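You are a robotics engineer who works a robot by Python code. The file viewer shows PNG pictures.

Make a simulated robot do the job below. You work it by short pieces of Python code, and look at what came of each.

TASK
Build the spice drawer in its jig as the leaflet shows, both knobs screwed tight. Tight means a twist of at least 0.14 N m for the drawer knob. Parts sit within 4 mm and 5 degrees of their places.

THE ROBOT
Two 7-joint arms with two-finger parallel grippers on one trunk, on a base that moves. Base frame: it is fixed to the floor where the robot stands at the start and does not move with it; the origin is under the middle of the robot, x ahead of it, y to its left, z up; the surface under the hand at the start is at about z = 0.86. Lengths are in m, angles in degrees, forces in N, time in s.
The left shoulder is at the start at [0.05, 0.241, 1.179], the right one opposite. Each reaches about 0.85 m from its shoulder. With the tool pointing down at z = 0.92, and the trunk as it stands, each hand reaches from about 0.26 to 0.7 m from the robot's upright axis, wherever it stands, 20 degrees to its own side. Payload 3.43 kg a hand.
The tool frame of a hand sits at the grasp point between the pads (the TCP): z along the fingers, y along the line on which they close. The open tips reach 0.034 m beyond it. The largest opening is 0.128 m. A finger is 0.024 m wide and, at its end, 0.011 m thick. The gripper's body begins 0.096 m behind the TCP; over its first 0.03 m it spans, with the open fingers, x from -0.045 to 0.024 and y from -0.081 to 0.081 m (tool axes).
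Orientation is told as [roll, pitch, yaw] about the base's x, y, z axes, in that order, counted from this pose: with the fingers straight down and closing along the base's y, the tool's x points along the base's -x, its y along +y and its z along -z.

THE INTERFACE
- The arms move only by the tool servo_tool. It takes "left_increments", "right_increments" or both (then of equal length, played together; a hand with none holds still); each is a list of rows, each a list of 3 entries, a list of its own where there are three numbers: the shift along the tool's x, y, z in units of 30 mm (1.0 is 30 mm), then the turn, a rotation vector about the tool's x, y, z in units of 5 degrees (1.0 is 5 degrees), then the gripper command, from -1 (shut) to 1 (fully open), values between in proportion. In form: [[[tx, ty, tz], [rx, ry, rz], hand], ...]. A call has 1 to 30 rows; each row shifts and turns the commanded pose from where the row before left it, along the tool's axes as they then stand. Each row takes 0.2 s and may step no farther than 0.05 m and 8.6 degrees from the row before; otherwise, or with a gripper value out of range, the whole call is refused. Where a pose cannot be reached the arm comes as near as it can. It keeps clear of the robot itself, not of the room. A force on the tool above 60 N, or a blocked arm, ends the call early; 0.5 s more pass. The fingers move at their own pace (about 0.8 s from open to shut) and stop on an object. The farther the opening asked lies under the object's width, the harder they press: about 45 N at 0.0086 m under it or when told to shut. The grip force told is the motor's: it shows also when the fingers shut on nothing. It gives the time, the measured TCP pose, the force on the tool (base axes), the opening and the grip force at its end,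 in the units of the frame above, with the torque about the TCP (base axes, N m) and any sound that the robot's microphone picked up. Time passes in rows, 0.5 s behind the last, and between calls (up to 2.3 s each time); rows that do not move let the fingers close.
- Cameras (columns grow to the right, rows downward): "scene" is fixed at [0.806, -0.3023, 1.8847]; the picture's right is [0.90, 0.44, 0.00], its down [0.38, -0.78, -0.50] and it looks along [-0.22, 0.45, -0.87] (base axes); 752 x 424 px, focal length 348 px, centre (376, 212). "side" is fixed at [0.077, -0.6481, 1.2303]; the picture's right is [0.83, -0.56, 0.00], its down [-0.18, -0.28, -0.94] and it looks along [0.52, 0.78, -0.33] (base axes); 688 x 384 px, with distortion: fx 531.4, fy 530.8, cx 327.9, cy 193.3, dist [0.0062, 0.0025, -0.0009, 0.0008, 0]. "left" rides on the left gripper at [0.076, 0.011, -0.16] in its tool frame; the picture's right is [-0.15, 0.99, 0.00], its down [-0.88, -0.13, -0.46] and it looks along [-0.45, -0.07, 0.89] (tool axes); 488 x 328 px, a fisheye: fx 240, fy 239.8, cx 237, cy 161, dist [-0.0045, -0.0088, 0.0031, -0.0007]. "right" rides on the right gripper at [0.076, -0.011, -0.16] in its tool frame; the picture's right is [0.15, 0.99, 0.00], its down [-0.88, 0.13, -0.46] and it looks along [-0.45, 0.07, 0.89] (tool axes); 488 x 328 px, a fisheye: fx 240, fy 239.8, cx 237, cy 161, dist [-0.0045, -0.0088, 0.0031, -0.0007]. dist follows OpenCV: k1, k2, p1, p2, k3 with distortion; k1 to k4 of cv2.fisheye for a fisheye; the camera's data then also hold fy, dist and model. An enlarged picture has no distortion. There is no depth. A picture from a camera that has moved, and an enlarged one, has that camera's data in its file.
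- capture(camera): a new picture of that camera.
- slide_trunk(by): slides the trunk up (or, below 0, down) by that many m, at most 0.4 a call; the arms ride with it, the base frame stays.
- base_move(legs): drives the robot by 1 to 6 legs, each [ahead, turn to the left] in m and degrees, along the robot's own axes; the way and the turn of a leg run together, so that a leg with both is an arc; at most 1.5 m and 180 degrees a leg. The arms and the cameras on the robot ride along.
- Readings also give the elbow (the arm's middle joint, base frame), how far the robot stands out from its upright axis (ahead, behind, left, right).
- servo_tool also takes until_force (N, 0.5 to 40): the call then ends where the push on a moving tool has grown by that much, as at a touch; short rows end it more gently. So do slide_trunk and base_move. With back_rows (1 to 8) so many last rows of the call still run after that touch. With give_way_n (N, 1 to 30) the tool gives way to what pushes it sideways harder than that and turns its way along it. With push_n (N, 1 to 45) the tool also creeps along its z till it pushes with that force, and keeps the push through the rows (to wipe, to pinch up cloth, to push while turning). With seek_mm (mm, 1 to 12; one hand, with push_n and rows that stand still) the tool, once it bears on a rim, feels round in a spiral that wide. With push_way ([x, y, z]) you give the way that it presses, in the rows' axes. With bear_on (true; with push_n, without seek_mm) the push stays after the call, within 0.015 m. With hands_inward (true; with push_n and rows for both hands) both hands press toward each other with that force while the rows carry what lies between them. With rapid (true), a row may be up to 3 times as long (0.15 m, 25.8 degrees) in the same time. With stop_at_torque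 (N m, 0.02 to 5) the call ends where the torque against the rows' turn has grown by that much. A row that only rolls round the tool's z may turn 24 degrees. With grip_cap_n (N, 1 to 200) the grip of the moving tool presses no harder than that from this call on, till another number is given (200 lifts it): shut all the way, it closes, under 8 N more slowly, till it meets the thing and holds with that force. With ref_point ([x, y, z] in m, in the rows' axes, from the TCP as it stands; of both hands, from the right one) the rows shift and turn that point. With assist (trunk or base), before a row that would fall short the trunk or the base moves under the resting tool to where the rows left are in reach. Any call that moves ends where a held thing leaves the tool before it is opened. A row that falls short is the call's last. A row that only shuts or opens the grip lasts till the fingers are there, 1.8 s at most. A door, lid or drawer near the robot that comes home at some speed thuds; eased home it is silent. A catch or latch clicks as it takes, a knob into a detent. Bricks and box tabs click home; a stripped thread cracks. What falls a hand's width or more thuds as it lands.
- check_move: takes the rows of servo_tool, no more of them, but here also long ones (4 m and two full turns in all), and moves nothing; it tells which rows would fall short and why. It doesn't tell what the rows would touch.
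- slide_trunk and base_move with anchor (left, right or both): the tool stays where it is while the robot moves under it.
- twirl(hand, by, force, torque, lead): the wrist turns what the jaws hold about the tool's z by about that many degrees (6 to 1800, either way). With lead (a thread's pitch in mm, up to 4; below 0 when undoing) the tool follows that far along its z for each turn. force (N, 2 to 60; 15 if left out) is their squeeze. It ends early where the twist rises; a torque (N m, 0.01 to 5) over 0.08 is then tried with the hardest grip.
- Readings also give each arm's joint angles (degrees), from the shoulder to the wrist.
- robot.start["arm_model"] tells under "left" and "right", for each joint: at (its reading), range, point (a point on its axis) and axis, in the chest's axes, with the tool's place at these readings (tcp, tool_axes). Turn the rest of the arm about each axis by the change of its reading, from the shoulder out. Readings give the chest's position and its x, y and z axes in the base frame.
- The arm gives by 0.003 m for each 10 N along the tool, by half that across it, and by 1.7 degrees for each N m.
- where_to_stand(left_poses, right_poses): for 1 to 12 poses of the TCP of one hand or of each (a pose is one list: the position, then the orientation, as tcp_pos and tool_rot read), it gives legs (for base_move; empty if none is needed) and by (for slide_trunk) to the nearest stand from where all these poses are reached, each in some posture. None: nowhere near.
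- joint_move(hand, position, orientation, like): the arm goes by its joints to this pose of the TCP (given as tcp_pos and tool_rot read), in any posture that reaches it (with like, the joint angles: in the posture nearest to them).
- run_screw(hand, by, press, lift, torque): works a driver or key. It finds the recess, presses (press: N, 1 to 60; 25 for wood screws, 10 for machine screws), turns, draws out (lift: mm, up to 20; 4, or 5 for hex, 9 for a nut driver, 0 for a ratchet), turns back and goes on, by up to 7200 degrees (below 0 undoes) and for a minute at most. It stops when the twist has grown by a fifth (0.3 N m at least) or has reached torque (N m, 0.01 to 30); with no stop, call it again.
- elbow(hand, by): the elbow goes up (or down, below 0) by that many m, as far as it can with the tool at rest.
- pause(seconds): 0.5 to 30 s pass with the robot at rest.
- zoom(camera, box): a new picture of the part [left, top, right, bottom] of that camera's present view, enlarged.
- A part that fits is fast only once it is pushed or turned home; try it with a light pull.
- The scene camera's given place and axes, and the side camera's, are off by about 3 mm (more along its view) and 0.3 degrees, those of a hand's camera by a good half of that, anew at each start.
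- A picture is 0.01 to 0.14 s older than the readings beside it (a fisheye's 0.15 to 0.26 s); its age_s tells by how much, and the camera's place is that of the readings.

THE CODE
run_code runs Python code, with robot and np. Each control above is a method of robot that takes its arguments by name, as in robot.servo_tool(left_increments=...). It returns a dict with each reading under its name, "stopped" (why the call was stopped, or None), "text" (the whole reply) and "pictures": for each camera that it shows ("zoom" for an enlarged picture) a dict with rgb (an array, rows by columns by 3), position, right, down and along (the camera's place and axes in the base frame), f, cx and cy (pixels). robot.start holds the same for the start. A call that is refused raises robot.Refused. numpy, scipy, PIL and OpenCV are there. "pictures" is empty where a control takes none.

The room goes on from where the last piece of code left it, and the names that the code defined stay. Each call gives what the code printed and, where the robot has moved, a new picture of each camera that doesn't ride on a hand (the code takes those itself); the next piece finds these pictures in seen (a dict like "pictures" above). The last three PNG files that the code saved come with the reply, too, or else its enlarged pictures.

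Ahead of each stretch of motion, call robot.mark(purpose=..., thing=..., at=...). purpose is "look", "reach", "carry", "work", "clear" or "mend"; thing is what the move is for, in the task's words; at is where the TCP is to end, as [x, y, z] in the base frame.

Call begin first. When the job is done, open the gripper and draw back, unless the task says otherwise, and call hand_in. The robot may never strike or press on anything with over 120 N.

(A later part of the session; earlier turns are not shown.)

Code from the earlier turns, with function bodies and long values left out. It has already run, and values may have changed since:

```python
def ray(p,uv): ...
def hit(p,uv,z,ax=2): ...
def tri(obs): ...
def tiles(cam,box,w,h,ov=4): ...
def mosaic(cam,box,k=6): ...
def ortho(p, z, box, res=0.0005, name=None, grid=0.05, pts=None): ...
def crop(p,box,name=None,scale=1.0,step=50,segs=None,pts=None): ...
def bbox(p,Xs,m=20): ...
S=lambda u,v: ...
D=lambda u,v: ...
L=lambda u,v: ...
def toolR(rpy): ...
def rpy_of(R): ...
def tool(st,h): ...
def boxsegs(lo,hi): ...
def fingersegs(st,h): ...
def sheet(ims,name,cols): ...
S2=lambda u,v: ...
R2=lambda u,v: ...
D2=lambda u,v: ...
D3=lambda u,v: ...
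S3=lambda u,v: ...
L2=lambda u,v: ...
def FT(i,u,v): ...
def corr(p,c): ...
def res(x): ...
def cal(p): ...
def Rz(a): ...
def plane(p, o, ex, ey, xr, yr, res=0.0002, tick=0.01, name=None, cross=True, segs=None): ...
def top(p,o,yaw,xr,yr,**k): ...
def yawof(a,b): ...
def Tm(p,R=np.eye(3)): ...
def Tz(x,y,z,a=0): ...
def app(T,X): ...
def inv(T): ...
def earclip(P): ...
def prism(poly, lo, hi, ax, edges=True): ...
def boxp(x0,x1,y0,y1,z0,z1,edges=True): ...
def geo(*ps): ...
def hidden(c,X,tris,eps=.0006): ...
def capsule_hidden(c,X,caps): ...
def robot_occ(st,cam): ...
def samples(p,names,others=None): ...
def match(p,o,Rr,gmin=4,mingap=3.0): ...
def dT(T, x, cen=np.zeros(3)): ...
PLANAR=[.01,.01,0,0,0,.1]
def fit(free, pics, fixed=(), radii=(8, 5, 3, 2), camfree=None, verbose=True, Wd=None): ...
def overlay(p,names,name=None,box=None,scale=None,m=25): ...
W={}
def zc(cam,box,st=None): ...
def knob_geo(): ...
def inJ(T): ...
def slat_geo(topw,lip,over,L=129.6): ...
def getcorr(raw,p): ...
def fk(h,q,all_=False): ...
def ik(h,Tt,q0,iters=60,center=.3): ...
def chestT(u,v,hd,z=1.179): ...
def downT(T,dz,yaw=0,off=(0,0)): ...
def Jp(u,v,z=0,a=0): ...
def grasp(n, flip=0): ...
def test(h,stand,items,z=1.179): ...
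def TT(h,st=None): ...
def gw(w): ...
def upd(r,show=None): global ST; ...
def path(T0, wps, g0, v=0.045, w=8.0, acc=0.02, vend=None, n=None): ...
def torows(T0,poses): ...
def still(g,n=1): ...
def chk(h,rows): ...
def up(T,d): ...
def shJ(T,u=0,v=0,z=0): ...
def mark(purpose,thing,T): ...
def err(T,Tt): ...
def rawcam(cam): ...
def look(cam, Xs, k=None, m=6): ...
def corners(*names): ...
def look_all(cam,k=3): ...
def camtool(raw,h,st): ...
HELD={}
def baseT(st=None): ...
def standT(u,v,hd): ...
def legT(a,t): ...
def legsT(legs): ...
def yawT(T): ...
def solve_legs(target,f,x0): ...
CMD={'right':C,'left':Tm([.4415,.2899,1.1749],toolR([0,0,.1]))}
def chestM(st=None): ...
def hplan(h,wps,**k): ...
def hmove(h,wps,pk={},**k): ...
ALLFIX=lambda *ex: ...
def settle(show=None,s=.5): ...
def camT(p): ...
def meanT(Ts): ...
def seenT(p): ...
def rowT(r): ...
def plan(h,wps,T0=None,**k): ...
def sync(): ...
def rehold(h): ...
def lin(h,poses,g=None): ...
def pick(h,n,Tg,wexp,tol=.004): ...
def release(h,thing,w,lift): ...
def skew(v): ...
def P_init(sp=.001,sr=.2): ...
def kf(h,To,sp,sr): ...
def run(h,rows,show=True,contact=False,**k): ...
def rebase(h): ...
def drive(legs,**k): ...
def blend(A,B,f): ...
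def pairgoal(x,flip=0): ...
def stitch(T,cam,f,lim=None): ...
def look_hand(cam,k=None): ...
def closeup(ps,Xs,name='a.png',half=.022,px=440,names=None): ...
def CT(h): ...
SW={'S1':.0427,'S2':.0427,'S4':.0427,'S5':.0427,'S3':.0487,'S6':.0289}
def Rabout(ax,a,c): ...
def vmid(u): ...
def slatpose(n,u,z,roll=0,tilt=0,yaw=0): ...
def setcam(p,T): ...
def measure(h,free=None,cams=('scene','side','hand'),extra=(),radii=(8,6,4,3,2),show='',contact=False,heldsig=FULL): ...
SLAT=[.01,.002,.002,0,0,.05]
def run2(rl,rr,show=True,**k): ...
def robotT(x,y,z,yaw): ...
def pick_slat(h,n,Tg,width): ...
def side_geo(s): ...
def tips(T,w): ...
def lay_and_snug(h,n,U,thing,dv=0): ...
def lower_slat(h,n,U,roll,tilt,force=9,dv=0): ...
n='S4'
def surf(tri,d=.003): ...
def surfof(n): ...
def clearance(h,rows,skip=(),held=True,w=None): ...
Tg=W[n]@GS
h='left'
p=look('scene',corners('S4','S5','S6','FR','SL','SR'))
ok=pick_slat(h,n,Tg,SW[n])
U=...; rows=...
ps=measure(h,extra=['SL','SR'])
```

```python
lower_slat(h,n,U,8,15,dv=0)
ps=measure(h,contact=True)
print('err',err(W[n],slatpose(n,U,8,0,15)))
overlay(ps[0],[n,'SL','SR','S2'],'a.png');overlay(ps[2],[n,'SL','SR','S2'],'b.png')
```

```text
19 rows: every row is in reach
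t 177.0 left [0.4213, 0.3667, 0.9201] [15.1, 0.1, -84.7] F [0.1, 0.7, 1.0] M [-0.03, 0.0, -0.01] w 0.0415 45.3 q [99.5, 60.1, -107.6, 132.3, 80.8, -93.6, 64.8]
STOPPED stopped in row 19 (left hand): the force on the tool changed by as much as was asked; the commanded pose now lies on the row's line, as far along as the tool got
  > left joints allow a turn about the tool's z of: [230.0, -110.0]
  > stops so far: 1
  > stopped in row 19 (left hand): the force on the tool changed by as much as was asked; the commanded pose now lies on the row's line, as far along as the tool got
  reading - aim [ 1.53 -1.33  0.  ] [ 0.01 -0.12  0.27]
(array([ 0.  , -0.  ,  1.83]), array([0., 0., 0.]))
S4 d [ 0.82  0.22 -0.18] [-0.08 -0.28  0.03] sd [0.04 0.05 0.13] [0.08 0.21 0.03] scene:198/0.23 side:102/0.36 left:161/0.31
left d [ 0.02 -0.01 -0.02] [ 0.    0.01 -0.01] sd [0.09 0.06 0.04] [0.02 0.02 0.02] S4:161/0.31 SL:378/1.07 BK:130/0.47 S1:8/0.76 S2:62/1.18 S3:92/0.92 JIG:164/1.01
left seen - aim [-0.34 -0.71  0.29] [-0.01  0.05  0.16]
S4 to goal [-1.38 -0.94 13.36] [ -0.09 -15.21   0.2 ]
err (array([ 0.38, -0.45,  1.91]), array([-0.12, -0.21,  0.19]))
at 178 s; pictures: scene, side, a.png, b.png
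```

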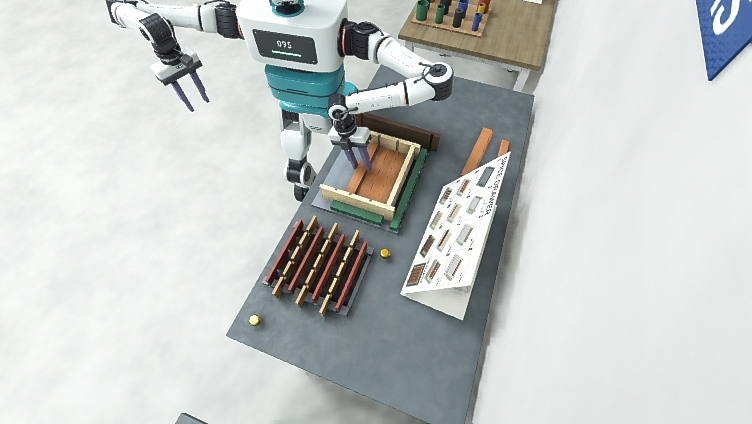

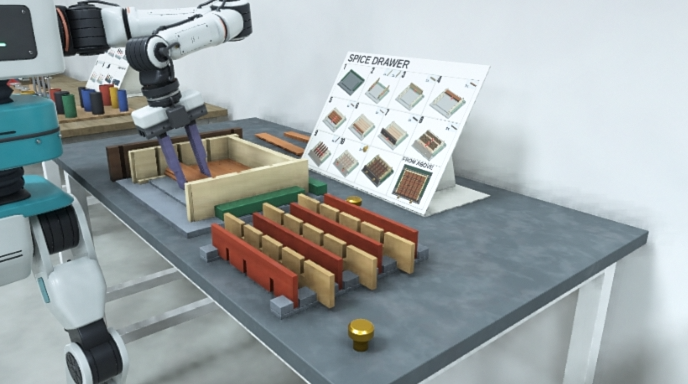

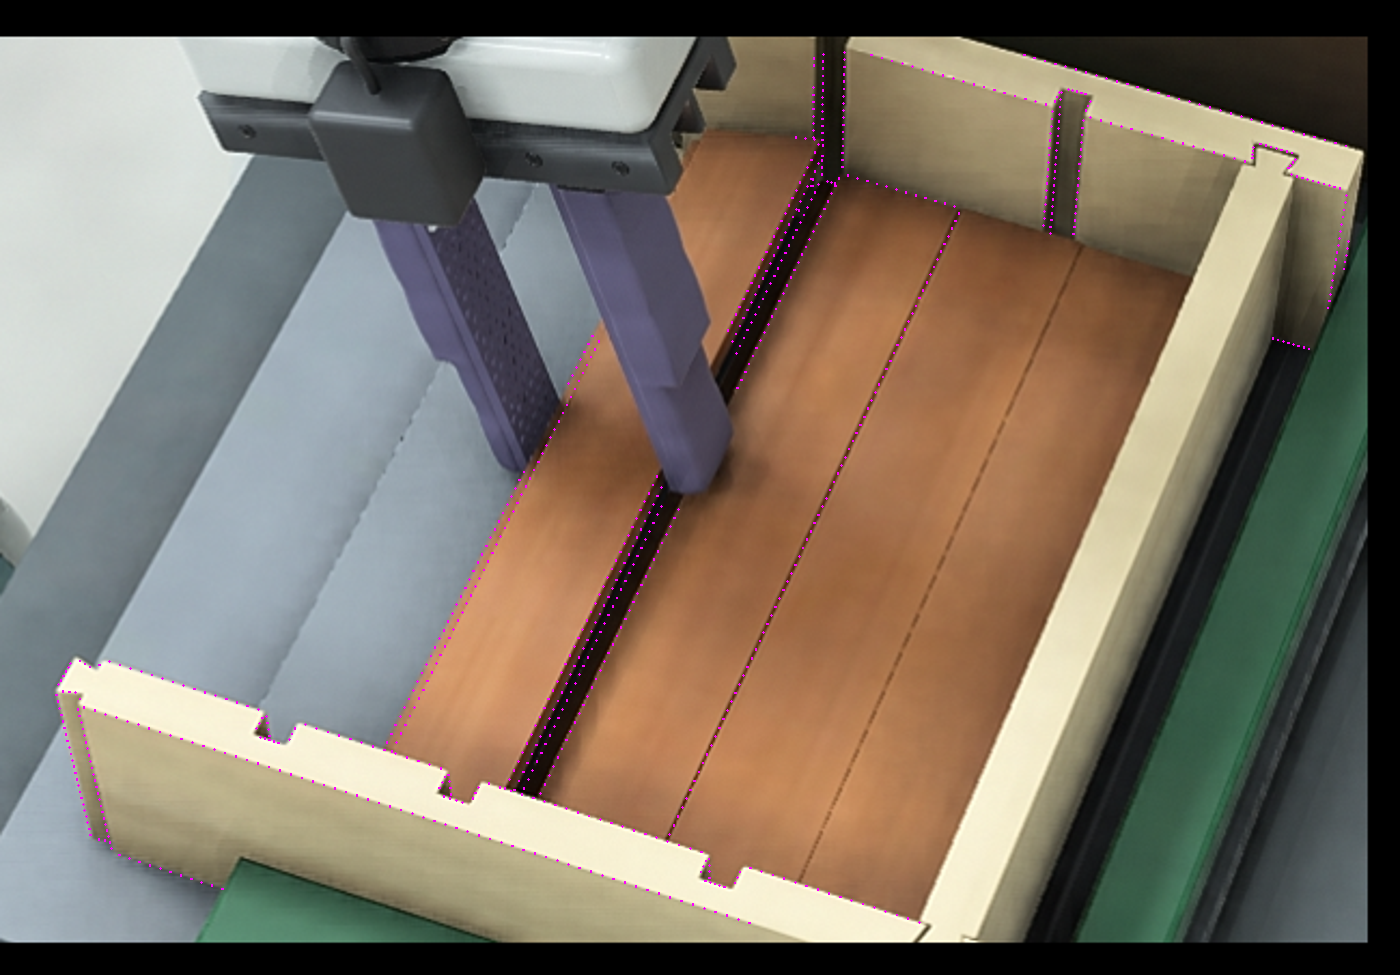

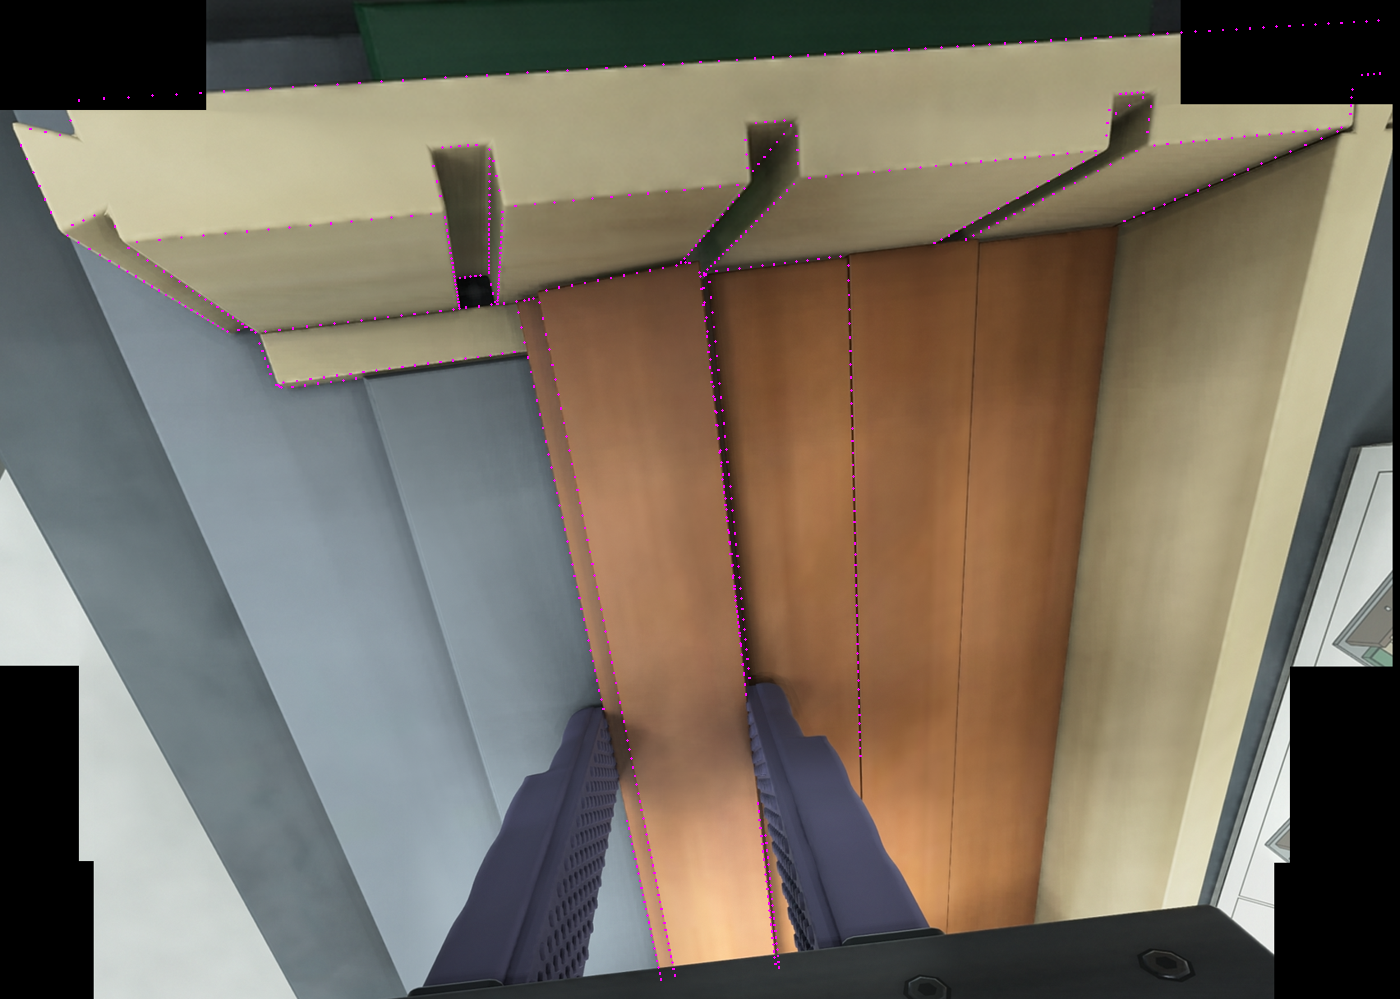

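```python
print(tips(CMD[h],SW[n]))
lay_and_snug(h,n,U-.5,'fourth bottom slat')
ps=measure(h,free={n:SLAT},contact=True)
print(inJ(W[n]))
overlay(ps[0],[n,'SL','SR','S2'],'a.png');overlay(ps[2],[n,'SL','SR','S2'],'b.png')
```

```text
[array([131.6,  15.4,  20.8]), array([90.3, 15.4,  9.7])]
t 178.7 left [0.4205, 0.3682, 0.9212] [15.0, 0.1, -84.7] F [0.3, 0.0, 0.3] M [-0.05, 0.0, 0.03] w 0.0476 0.1 q [99.6, 60.2, -107.5, 132.4, 80.9, -93.6, 64.7]
  > left joints allow a turn about the tool's z of: [230.0, -110.0]
  > stops so far: 1
  reading - aim [0.87 0.24 0.1 ] [ 0.01 -0.02  0.27]
t 180.5 left [0.4262, 0.3669, 0.9217] [14.7, 0.1, -84.9] F [-0.6, -0.6, -0.1] M [0.0, 0.07, 0.01] w 0.0475 0.8 q [99.6, 61.5, -107.3, 132.4, 80.9, -93.5, 63.4]
STOPPED stopped in row 6 (left hand): the force on the tool changed by as much as was asked; the commanded pose now lies on the row's line, as far along as the tool got
  > left joints allow a turn about the tool's z of: [230.0, -110.0]
  > stops so far: 1
  > stopped in row 6 (left hand): the force on the tool changed by as much as was asked; the commanded pose now lies on the row's line, as far along as the tool got
  reading - aim [-0.   -1.57  0.6 ] [0.01 0.28 0.07]
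pushed [ 6.43 -0.    0.  ]
S4 d [ 0.01 -0.37 -0.1 ] [ 0.    0.   -0.01] sd [0.08 0.06 0.12] [0.   0.   0.07] scene:95/0.23 side:67/0.57 left:14/0.37
left d [ 0.05 -0.02 -0.03] [0.01 0.01 0.01] sd [0.1  0.06 0.04] [0.02 0.02 0.02] S4:14/0.37 SL:366/1.06 BK:133/0.41 S1:8/0.83 S2:12/1.44 S3:91/0.82 JIG:176/0.96
left seen - aim [-2.16 -0.07  0.94] [0.01 0.47 0.13]
S4 to goal [ 1.68 -0.86  0.3 ] [ 0.    0.   -0.01]
(array([134.68,  -0.86,   7.9 ]), array([ 0.  ,  0.  , -0.01]))
at 181 s; pictures: scene, side, a.png, b.png
```

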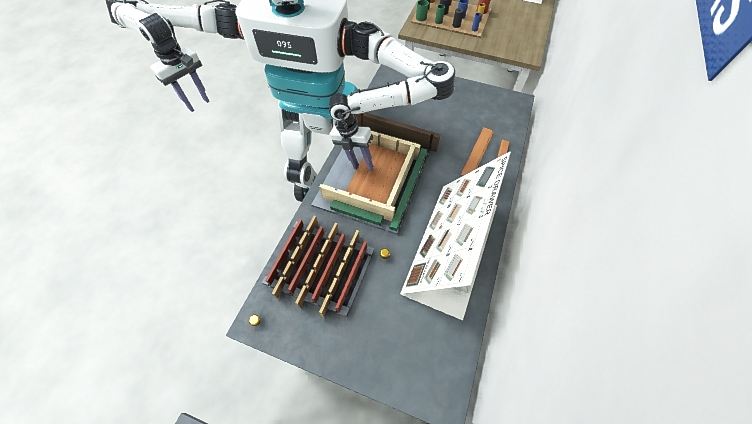

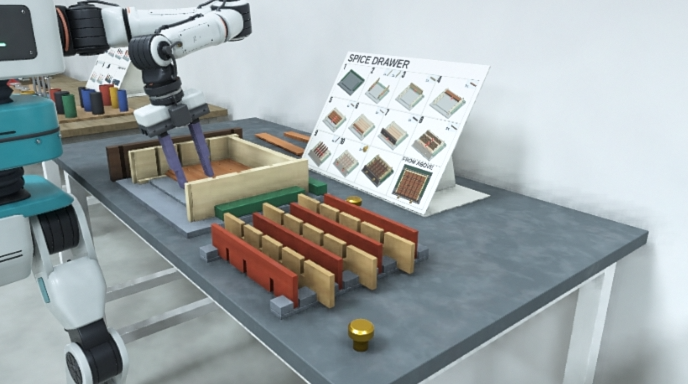

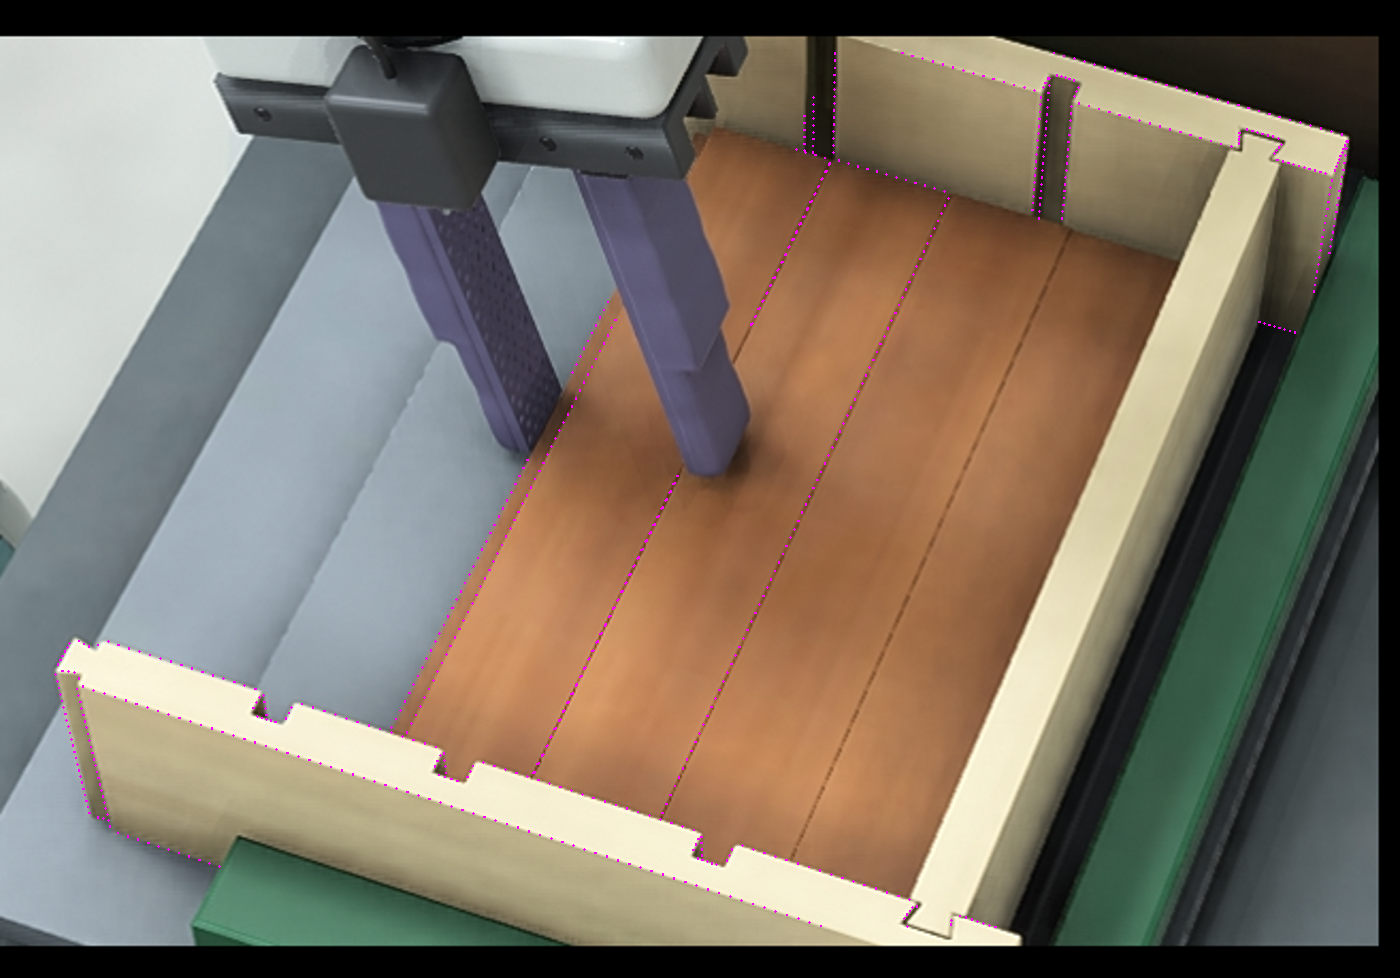

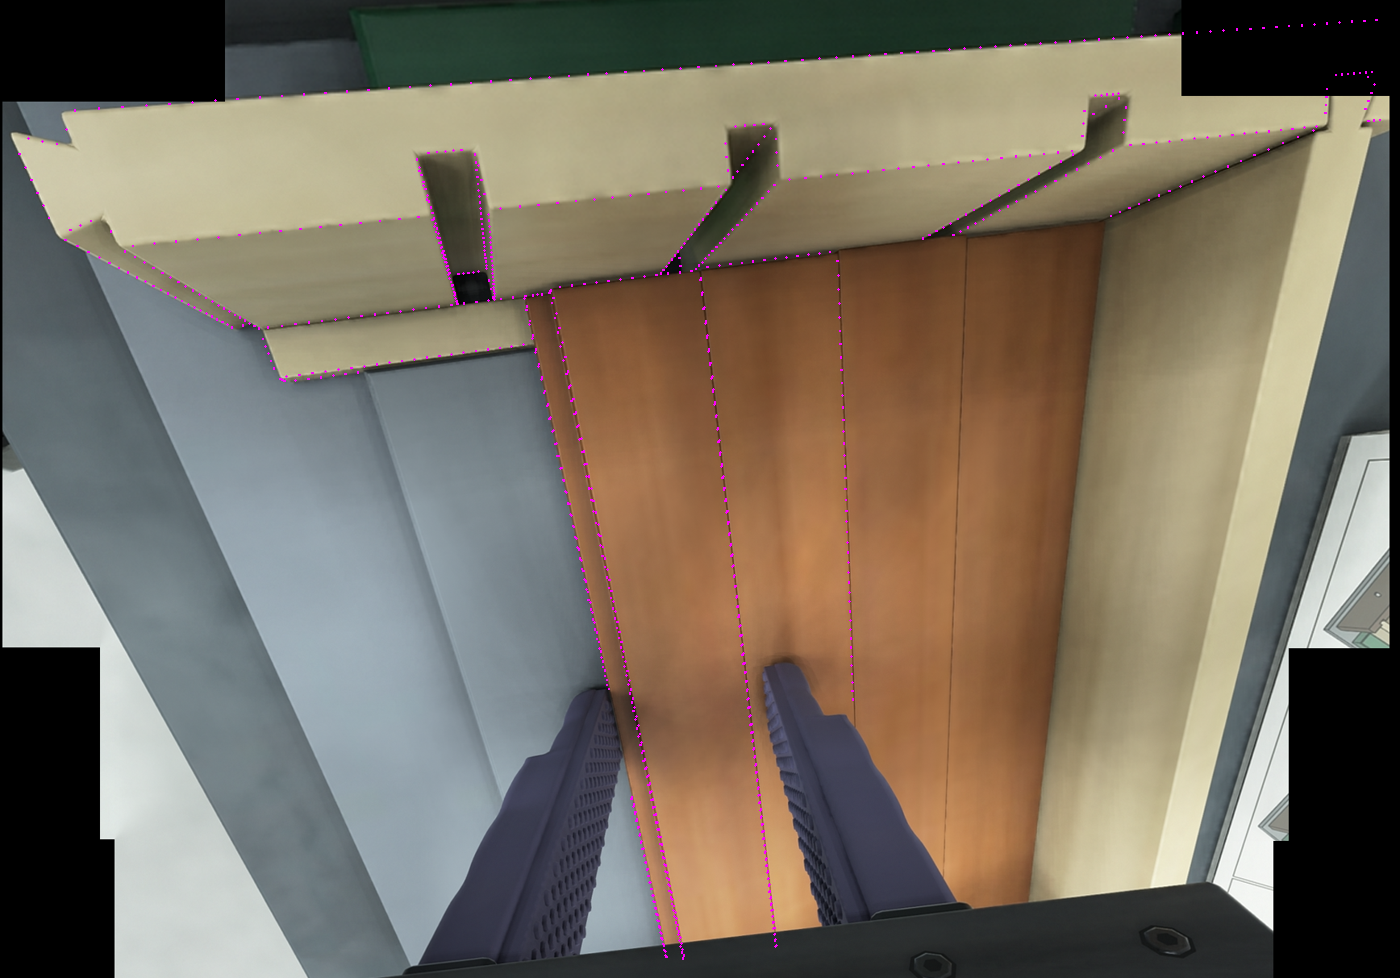

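```python
W['S4']=Jp(134.68,-.86,8)
n='S5';Tg=W[n]@grasp(n,1);print(inJ(Tg))
T0=CMD[h].copy();g=gw(SW[n]+.013)
Tmid=shJ(T0,-4,0,5)
wps=[(Tmid,.003,None),(shJ(T0,-4,0,100),.04,g),(up(Tg,.125),.05,g),(up(Tg,.035),0,g)]
rows=plan(h,wps);print(len(rows));r=chk(h,rows);print(clearance(h,rows))
```

```text
(array([481.48, 251.31,  22.96]), array([-180.  ,    0.  ,  -96.18]))
28
28 rows: every row is in reach
  clear: finger-S4 1@1, finger-JIG 4@1, finger-S2 8@1, finger-S1 22@1, finger-TABLE 23@1, finger-S5 26@28
{('finger', 'S2'): (np.float64(0.008102199217600145), 1), ('finger', 'S1'): (np.float64(0.022356841245636423), 1), ('finger', 'S4'): (np.float64(0.0006755433414371437), 1), ('finger', 'TABLE'): (np.float64(0.022595445323384433), 1), ('finger', 'JIG'): (np.float64(0.004445707500141082), 1), ('finger', 'S5'): (np.float64(0.02631612681703592), 28)}
at 181 s; pictures: scene, side
```

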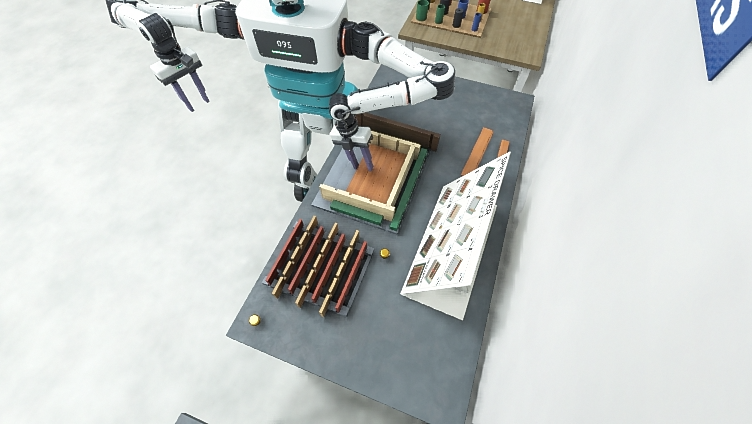

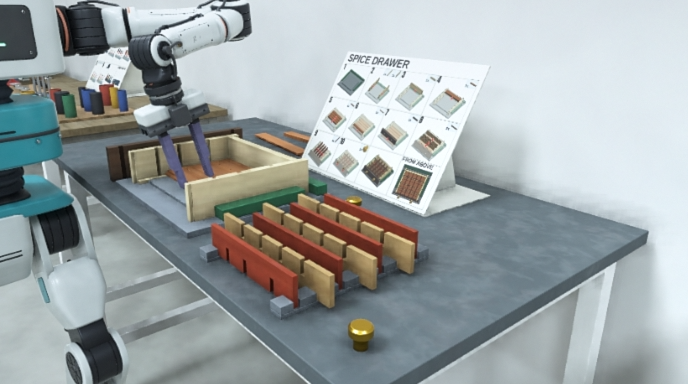

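```python
mark('reach','fifth bottom slat',Tg)
r=run(h,rows)
ps=measure(h,free={n:PLANAR},extra=['S6'])
print(inJ(W[n]))
overlay(ps[0],[n,'S6'],'a.png');overlay(ps[2],[n,'S6','FR'],'b.png')
```

```text
t 187.0 left [0.7747, 0.6349, 0.9278] [0.0, 0.1, 89.0] F [0.1, 0.2, 0.3] M [-0.01, -0.04, 0.05] w 0.0554 0.1 q [76.8, 120.7, -88.3, 89.0, 96.9, -80.6, 134.4]
  > left joints allow a turn about the tool's z of: [300.0, -40.0]
  > stops so far: 1
  reading - aim [-2.11 -1.54 -1.7 ] [-0.1   0.01  0.09]
S5 d [0.03 0.3  0.  ] [ 0.    0.   -0.06] sd [0.06 0.05 0.  ] [0.   0.   0.03] scene:81/0.30 side:285/0.26 left:260/0.30
left d [ 0.28 -0.1   0.02] [0.03 0.06 0.03] sd [0.22 0.12 0.08] [0.04 0.04 0.03] S5:260/0.30 FR:125/0.70 S6:208/0.45 JIG:59/1.56
left seen - aim [-0.2   1.9  -1.15] [-0.11 -0.18  0.07]
S5 to goal [364.32 253.9  -19.64] [  0.     0.   173.75]
(array([460.32, 253.9 , -12.04]), array([  0.  ,   0.  , 173.75]))
at 187 s; pictures: scene, side, a.png, b.png
```

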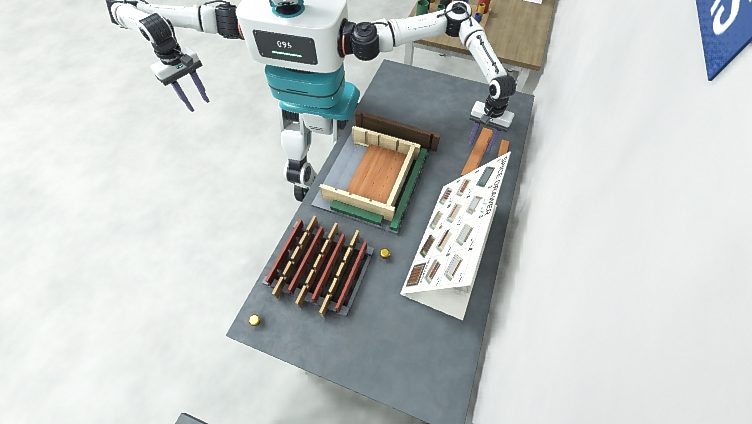

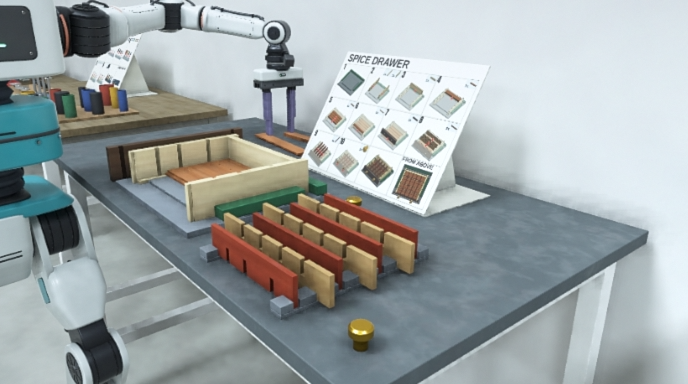

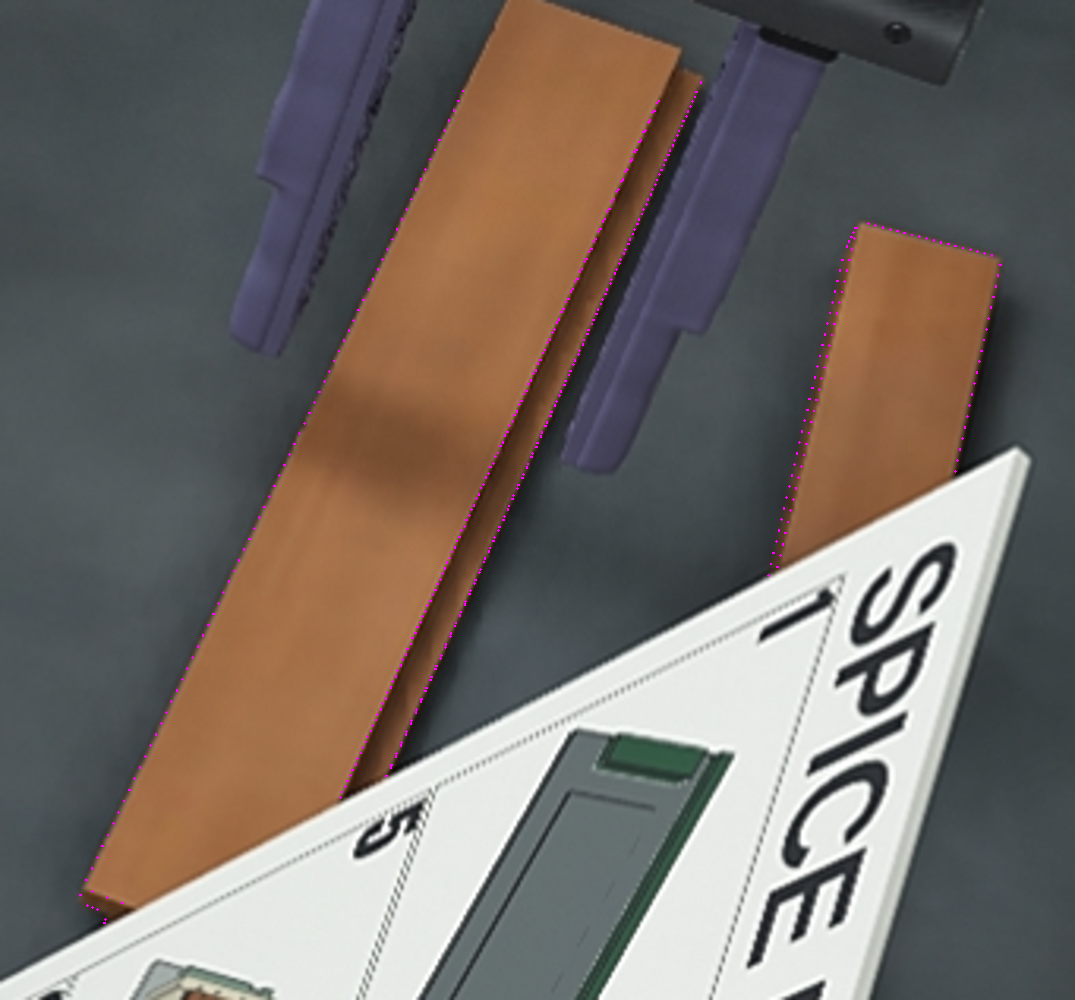

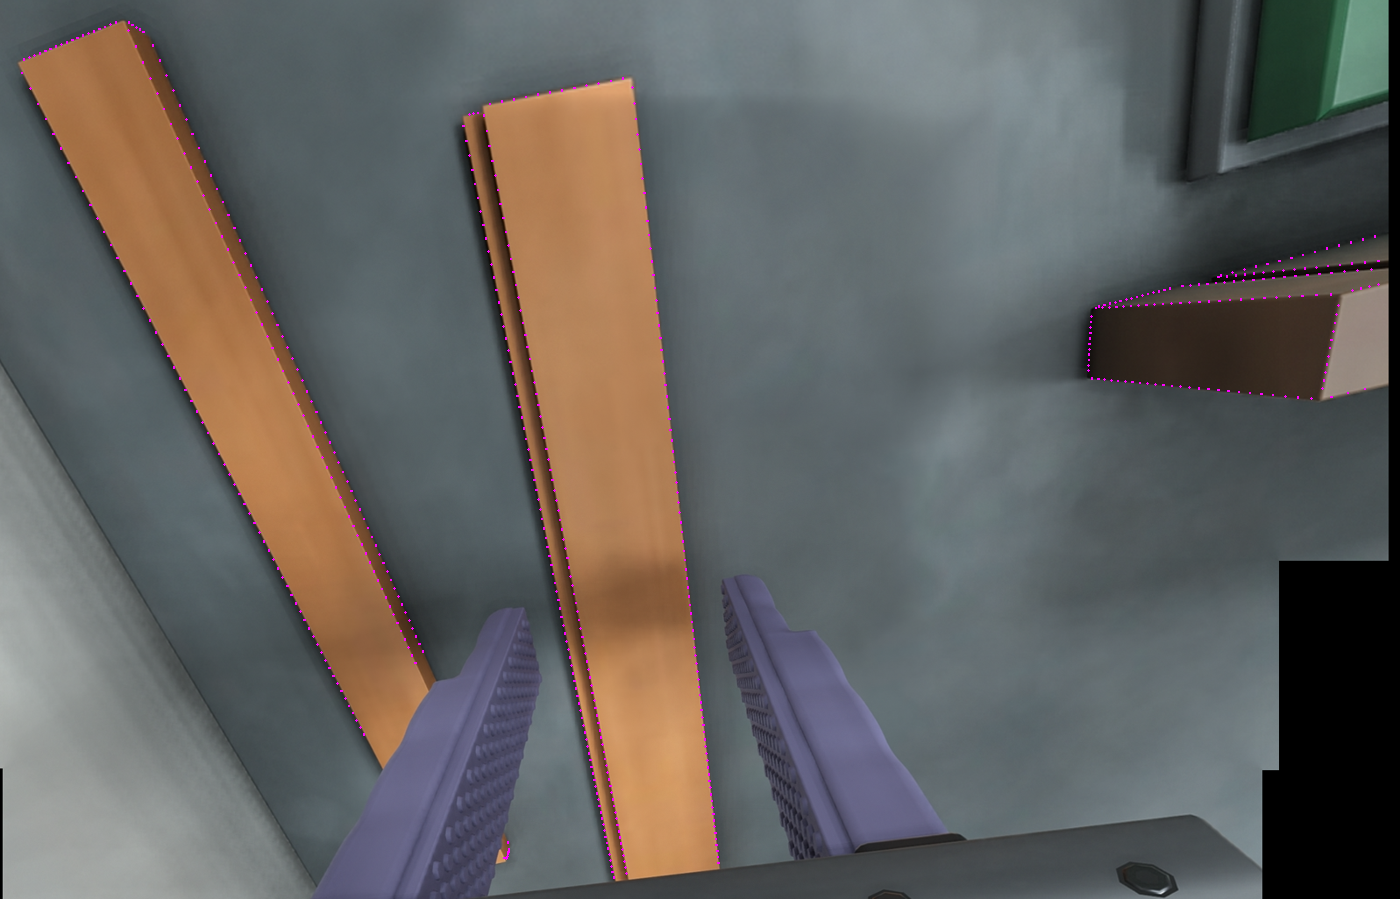

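```python
Tg=W[n]@grasp(n,1)
ok=pick_slat(h,n,Tg,SW[n]);print(ok)
if ok:
    U=96.0
    wps=[(up(W[n],.03),.01),(up(W[n],.125),.04),(slatpose(n,U,120,8,15),.015),(slatpose(n,U,95,8,15),0)]
    rows=hplan(h,wps);print(len(rows));r=chk(h,rows[:30]);print(clearance(h,rows))
```

```text
t 188.4 left [0.7778, 0.6355, 0.9027] [0.0, 0.0, 89.0] F [0.4, -0.4, 0.1] M [0.0, 0.03, 0.01] w 0.0554 0.0 q [79.9, 119.5, -94.3, 88.1, 95.6, -77.1, 134.3]
  > left joints allow a turn about the tool's z of: [300.0, -40.0]
  > stops so far: 1
  reading - aim [ 0.97 -1.48  1.2 ] [-0.    0.    0.15]
t 190.5 left [0.7786, 0.6356, 0.8956] [-0.1, 0.1, 89.0] F [-1.0, -0.1, 0.9] M [0.0, -0.03, -0.04] w 0.0554 0.1 q [79.9, 119.2, -95.9, 87.9, 95.6, -75.6, 134.3]
STOPPED stopped in row 7 (left hand): the force on the tool changed by as much as was asked; the commanded pose now lies on the row's line, as far along as the tool got
  > left joints allow a turn about the tool's z of: [300.0, -40.0]
  > stops so far: 1
  > stopped in row 7 (left hand): the force on the tool changed by as much as was asked; the commanded pose now lies on the row's line, as far along as the tool got
  reading - aim [ 1.78 -1.46 -0.  ] [-0.11 -0.09  0.15]
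touch at (array([-0. ,  0. ,  1.1]), array([-0., -0., -0.]))
t 191.9 left [0.7785, 0.6357, 0.8957] [0.0, 0.1, 89.0] F [0.2, -0.5, -0.9] M [0.02, -0.01, -0.01] w 0.0417 45.5 q [79.9, 119.2, -95.9, 87.9, 95.7, -75.6, 134.3]
  > left joints allow a turn about the tool's z of: [300.0, -40.0]
  > stops so far: 1
  reading - aim [ 1.69 -1.35  0.1 ] [-0.1   0.01  0.15]
grip 0.0417
True
27
27 rows: every row is in reach
  clear: part-TABLE 5@1, finger-TABLE 5@1, part-SR 8@27
{('finger', 'TABLE'): (np.float64(0.00539323480753311), 1), ('part', 'TABLE'): (np.float64(0.004884903854403816), 1), ('part', 'SR'): (np.float64(0.008473253461978903), 27)}
at 192 s; pictures: scene, side
```

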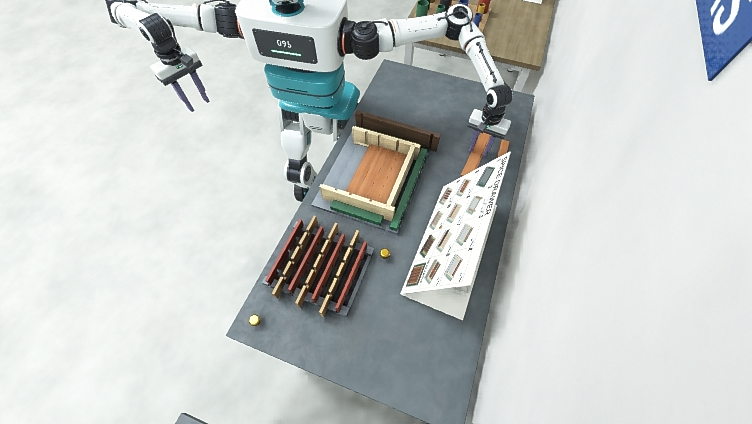

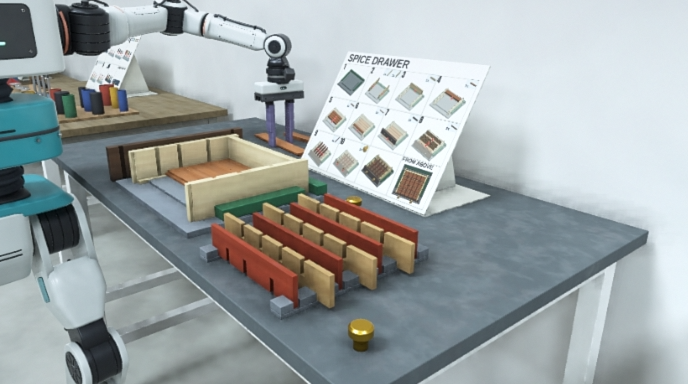

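```python
mark('carry','fifth bottom slat',slatpose(n,U,8,0,15)@inv(HELD[h][1]))
r=run(h,rows);sync()
ps=measure(h,extra=['SL','SR'])
print('err',err(W[n],slatpose(n,U,95,8,15)))
overlay(ps[0],[n,'SL','SR','S4'],'a.png');overlay(ps[2],[n,'SL','SR','S4'],'b.png')
```

```text
t 198.9 left [0.3861, 0.3455, 1.0035] [15.1, 7.9, -82.9] F [0.1, 0.0, -0.3] M [0.02, -0.01, 0.0] w 0.0417 45.1 q [-46.7, 140.9, 48.4, 120.6, 113.1, -82.7, 58.0]
  > left joints allow a turn about the tool's z of: [230.0, -110.0]
  > stops so far: 1
  reading - aim [ 1.78  0.8  -2.57] [ 0.17  0.05 -0.07]
S5 d [ 0.03  1.28 -0.2 ] [ 0.11 -0.15  0.03] sd [0.04 0.06 0.08] [0.03 0.14 0.03] scene:264/0.23 side:355/0.29 left:219/0.53
left d [ 0.02 -0.06 -0.06] [0.01 0.01 0.  ] sd [0.1  0.1  0.06] [0.02 0.02 0.01] S5:219/0.53 SR:46/0.68 SL:311/0.75 BK:213/0.33 FR:106/0.81 S1:12/1.52 S2:11/1.63 S3:104/0.52 S4:5/1.27 JIG:161
left seen - aim [-0.64  0.09 -1.27] [ 0.12  0.19 -0.08]
S5 to goal [-2.18  1.49 96.87] [  8.17 -14.95   0.97]
err (array([-0.71,  1.31, -1.63]), array([ 0.22,  0.03, -0.05]))
at 199 s; pictures: scene, side, a.png, b.png
```

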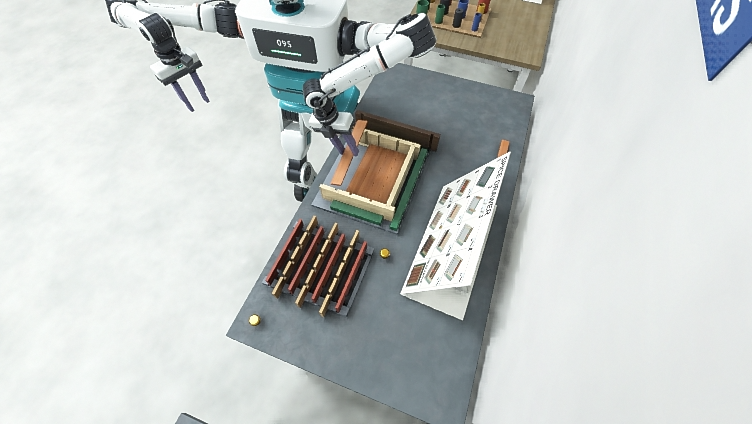

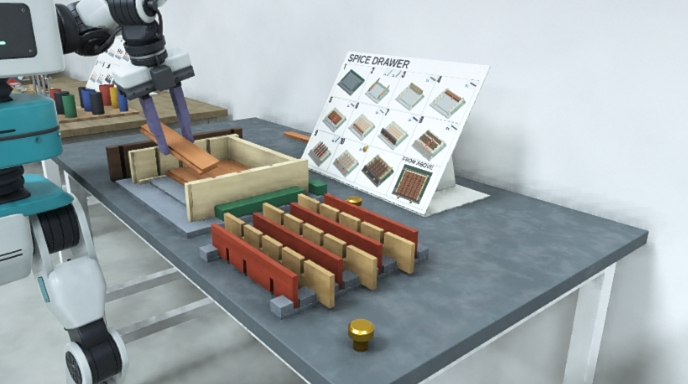

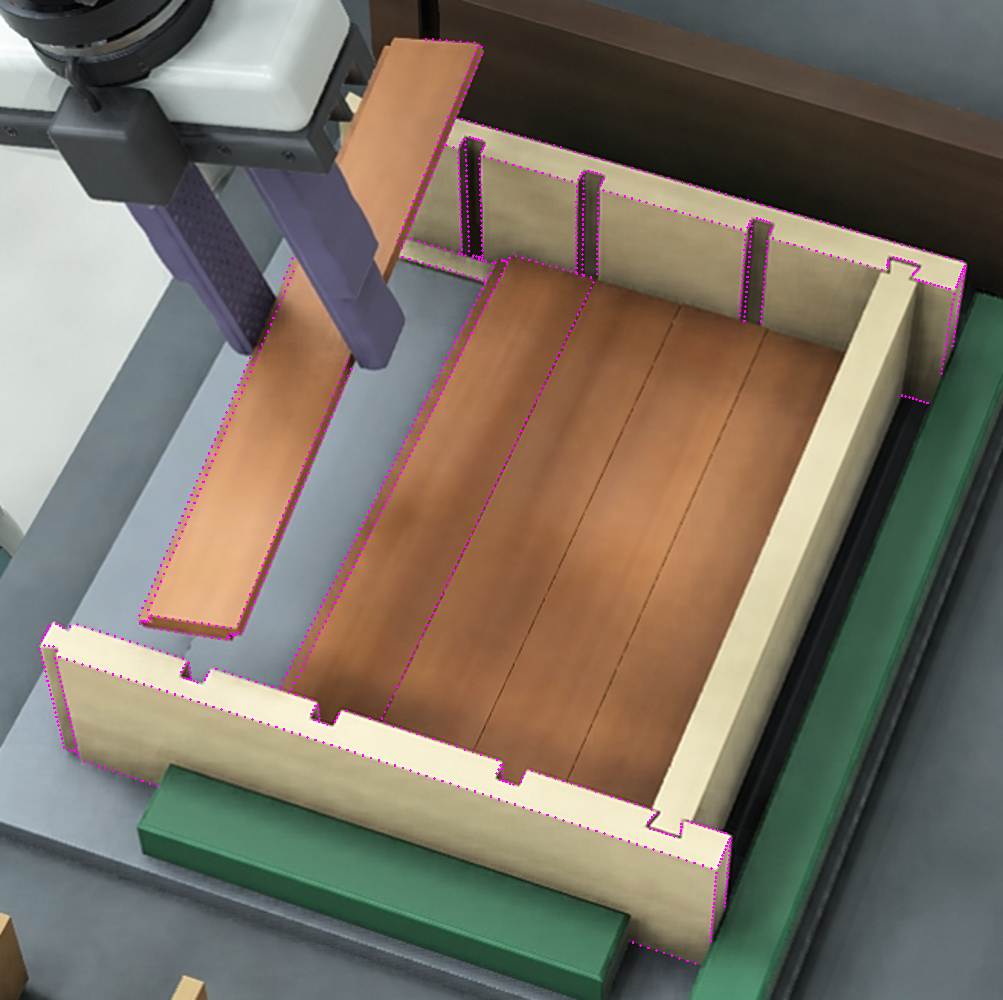

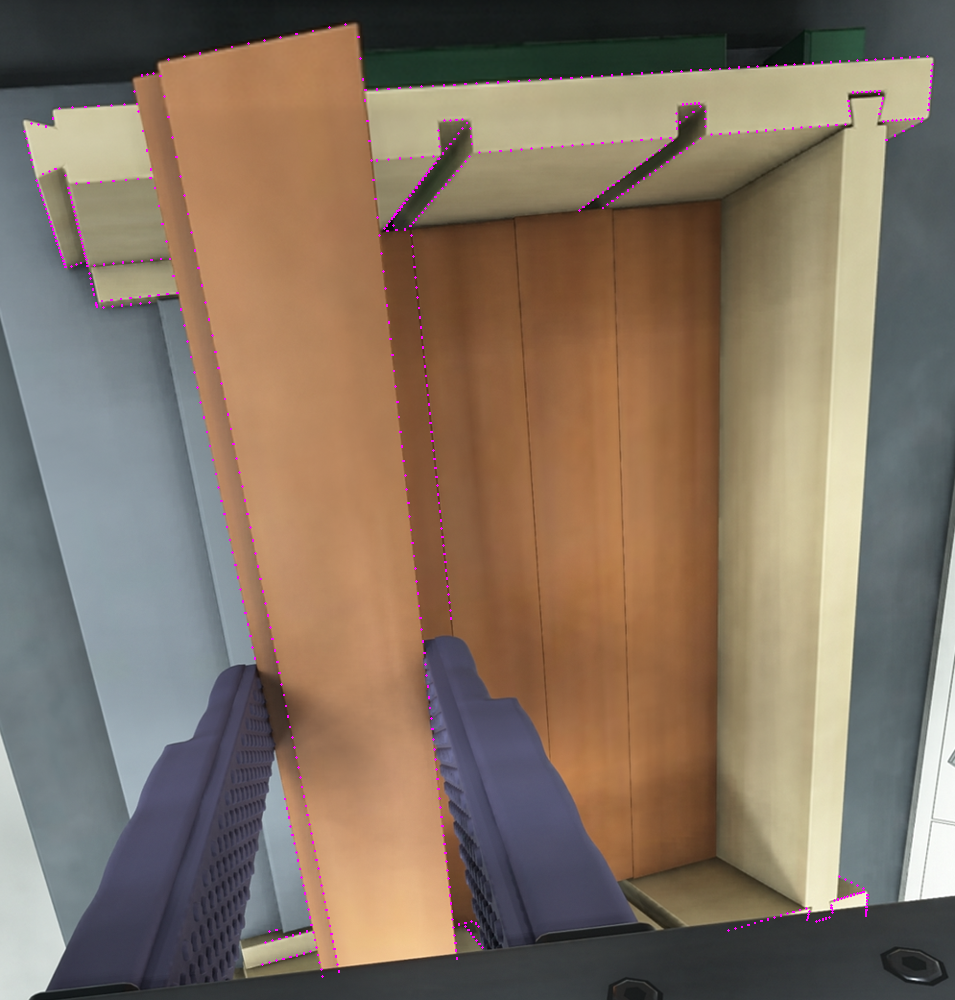

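```python
lower_slat(h,n,U,8,15,dv=0.2)
ps=measure(h,contact=True)
print('err',err(W[n],slatpose(n,U,8,0,15)),tips(CMD[h],SW[n]))
overlay(ps[0],[n,'SL','SR','S4'],'a.png');overlay(ps[2],[n,'SL','SR','S4'],'b.png')
```

```text
19 rows: every row is in reach
t 204.9 left [0.3843, 0.3458, 0.9175] [15.1, 0.0, -84.8] F [0.2, 0.8, 0.3] M [0.15, 0.07, 0.05] w 0.0417 45.0 q [-54.5, 141.9, 41.7, 128.7, 93.0, -69.2, 71.5]
STOPPED stopped in row 19 (left hand): the force on the tool changed by as much as was asked; the commanded pose now lies on the row's line, as far along as the tool got
  > left joints allow a turn about the tool's z of: [240.0, -100.0]
  > stops so far: 1
  > stopped in row 19 (left hand): the force on the tool changed by as much as was asked; the commanded pose now lies on the row's line, as far along as the tool got
  reading - aim [-0.62 -2.01 -0.  ] [ 0.18 -0.08  0.07]
(array([-0.  ,  0.2 , -1.58]), array([ 0., -0.,  0.]))
S5 d [ 0.61 -0.1   0.63] [-0.1  -0.25  0.1 ] sd [0.04 0.06 0.12] [0.05 0.2  0.03] scene:197/0.22 side:164/0.38 left:206/0.32
left d [0.   0.01 0.02] [-0.01 -0.    0.  ] sd [0.08 0.09 0.05] [0.03 0.02 0.02] S5:206/0.32 SL:191/0.91 BK:44/0.80 S1:8/1.25 S2:12/1.24 S3:103/0.61 S4:89/0.51 JIG:64/0.21
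left seen - aim [-1.19 -0.95  1.04] [ 0.1  -0.04  0.04]
S5 to goal [-2.07 -1.26 11.64] [ -0.01 -15.28   0.13]
err (array([-0.62, -0.78,  0.19]), array([-0.02, -0.28,  0.13])) [array([95. , -1.6, 18.2]), array([53.8, -1.6,  7.1])]
at 205 s; pictures: scene, side, a.png, b.png
```

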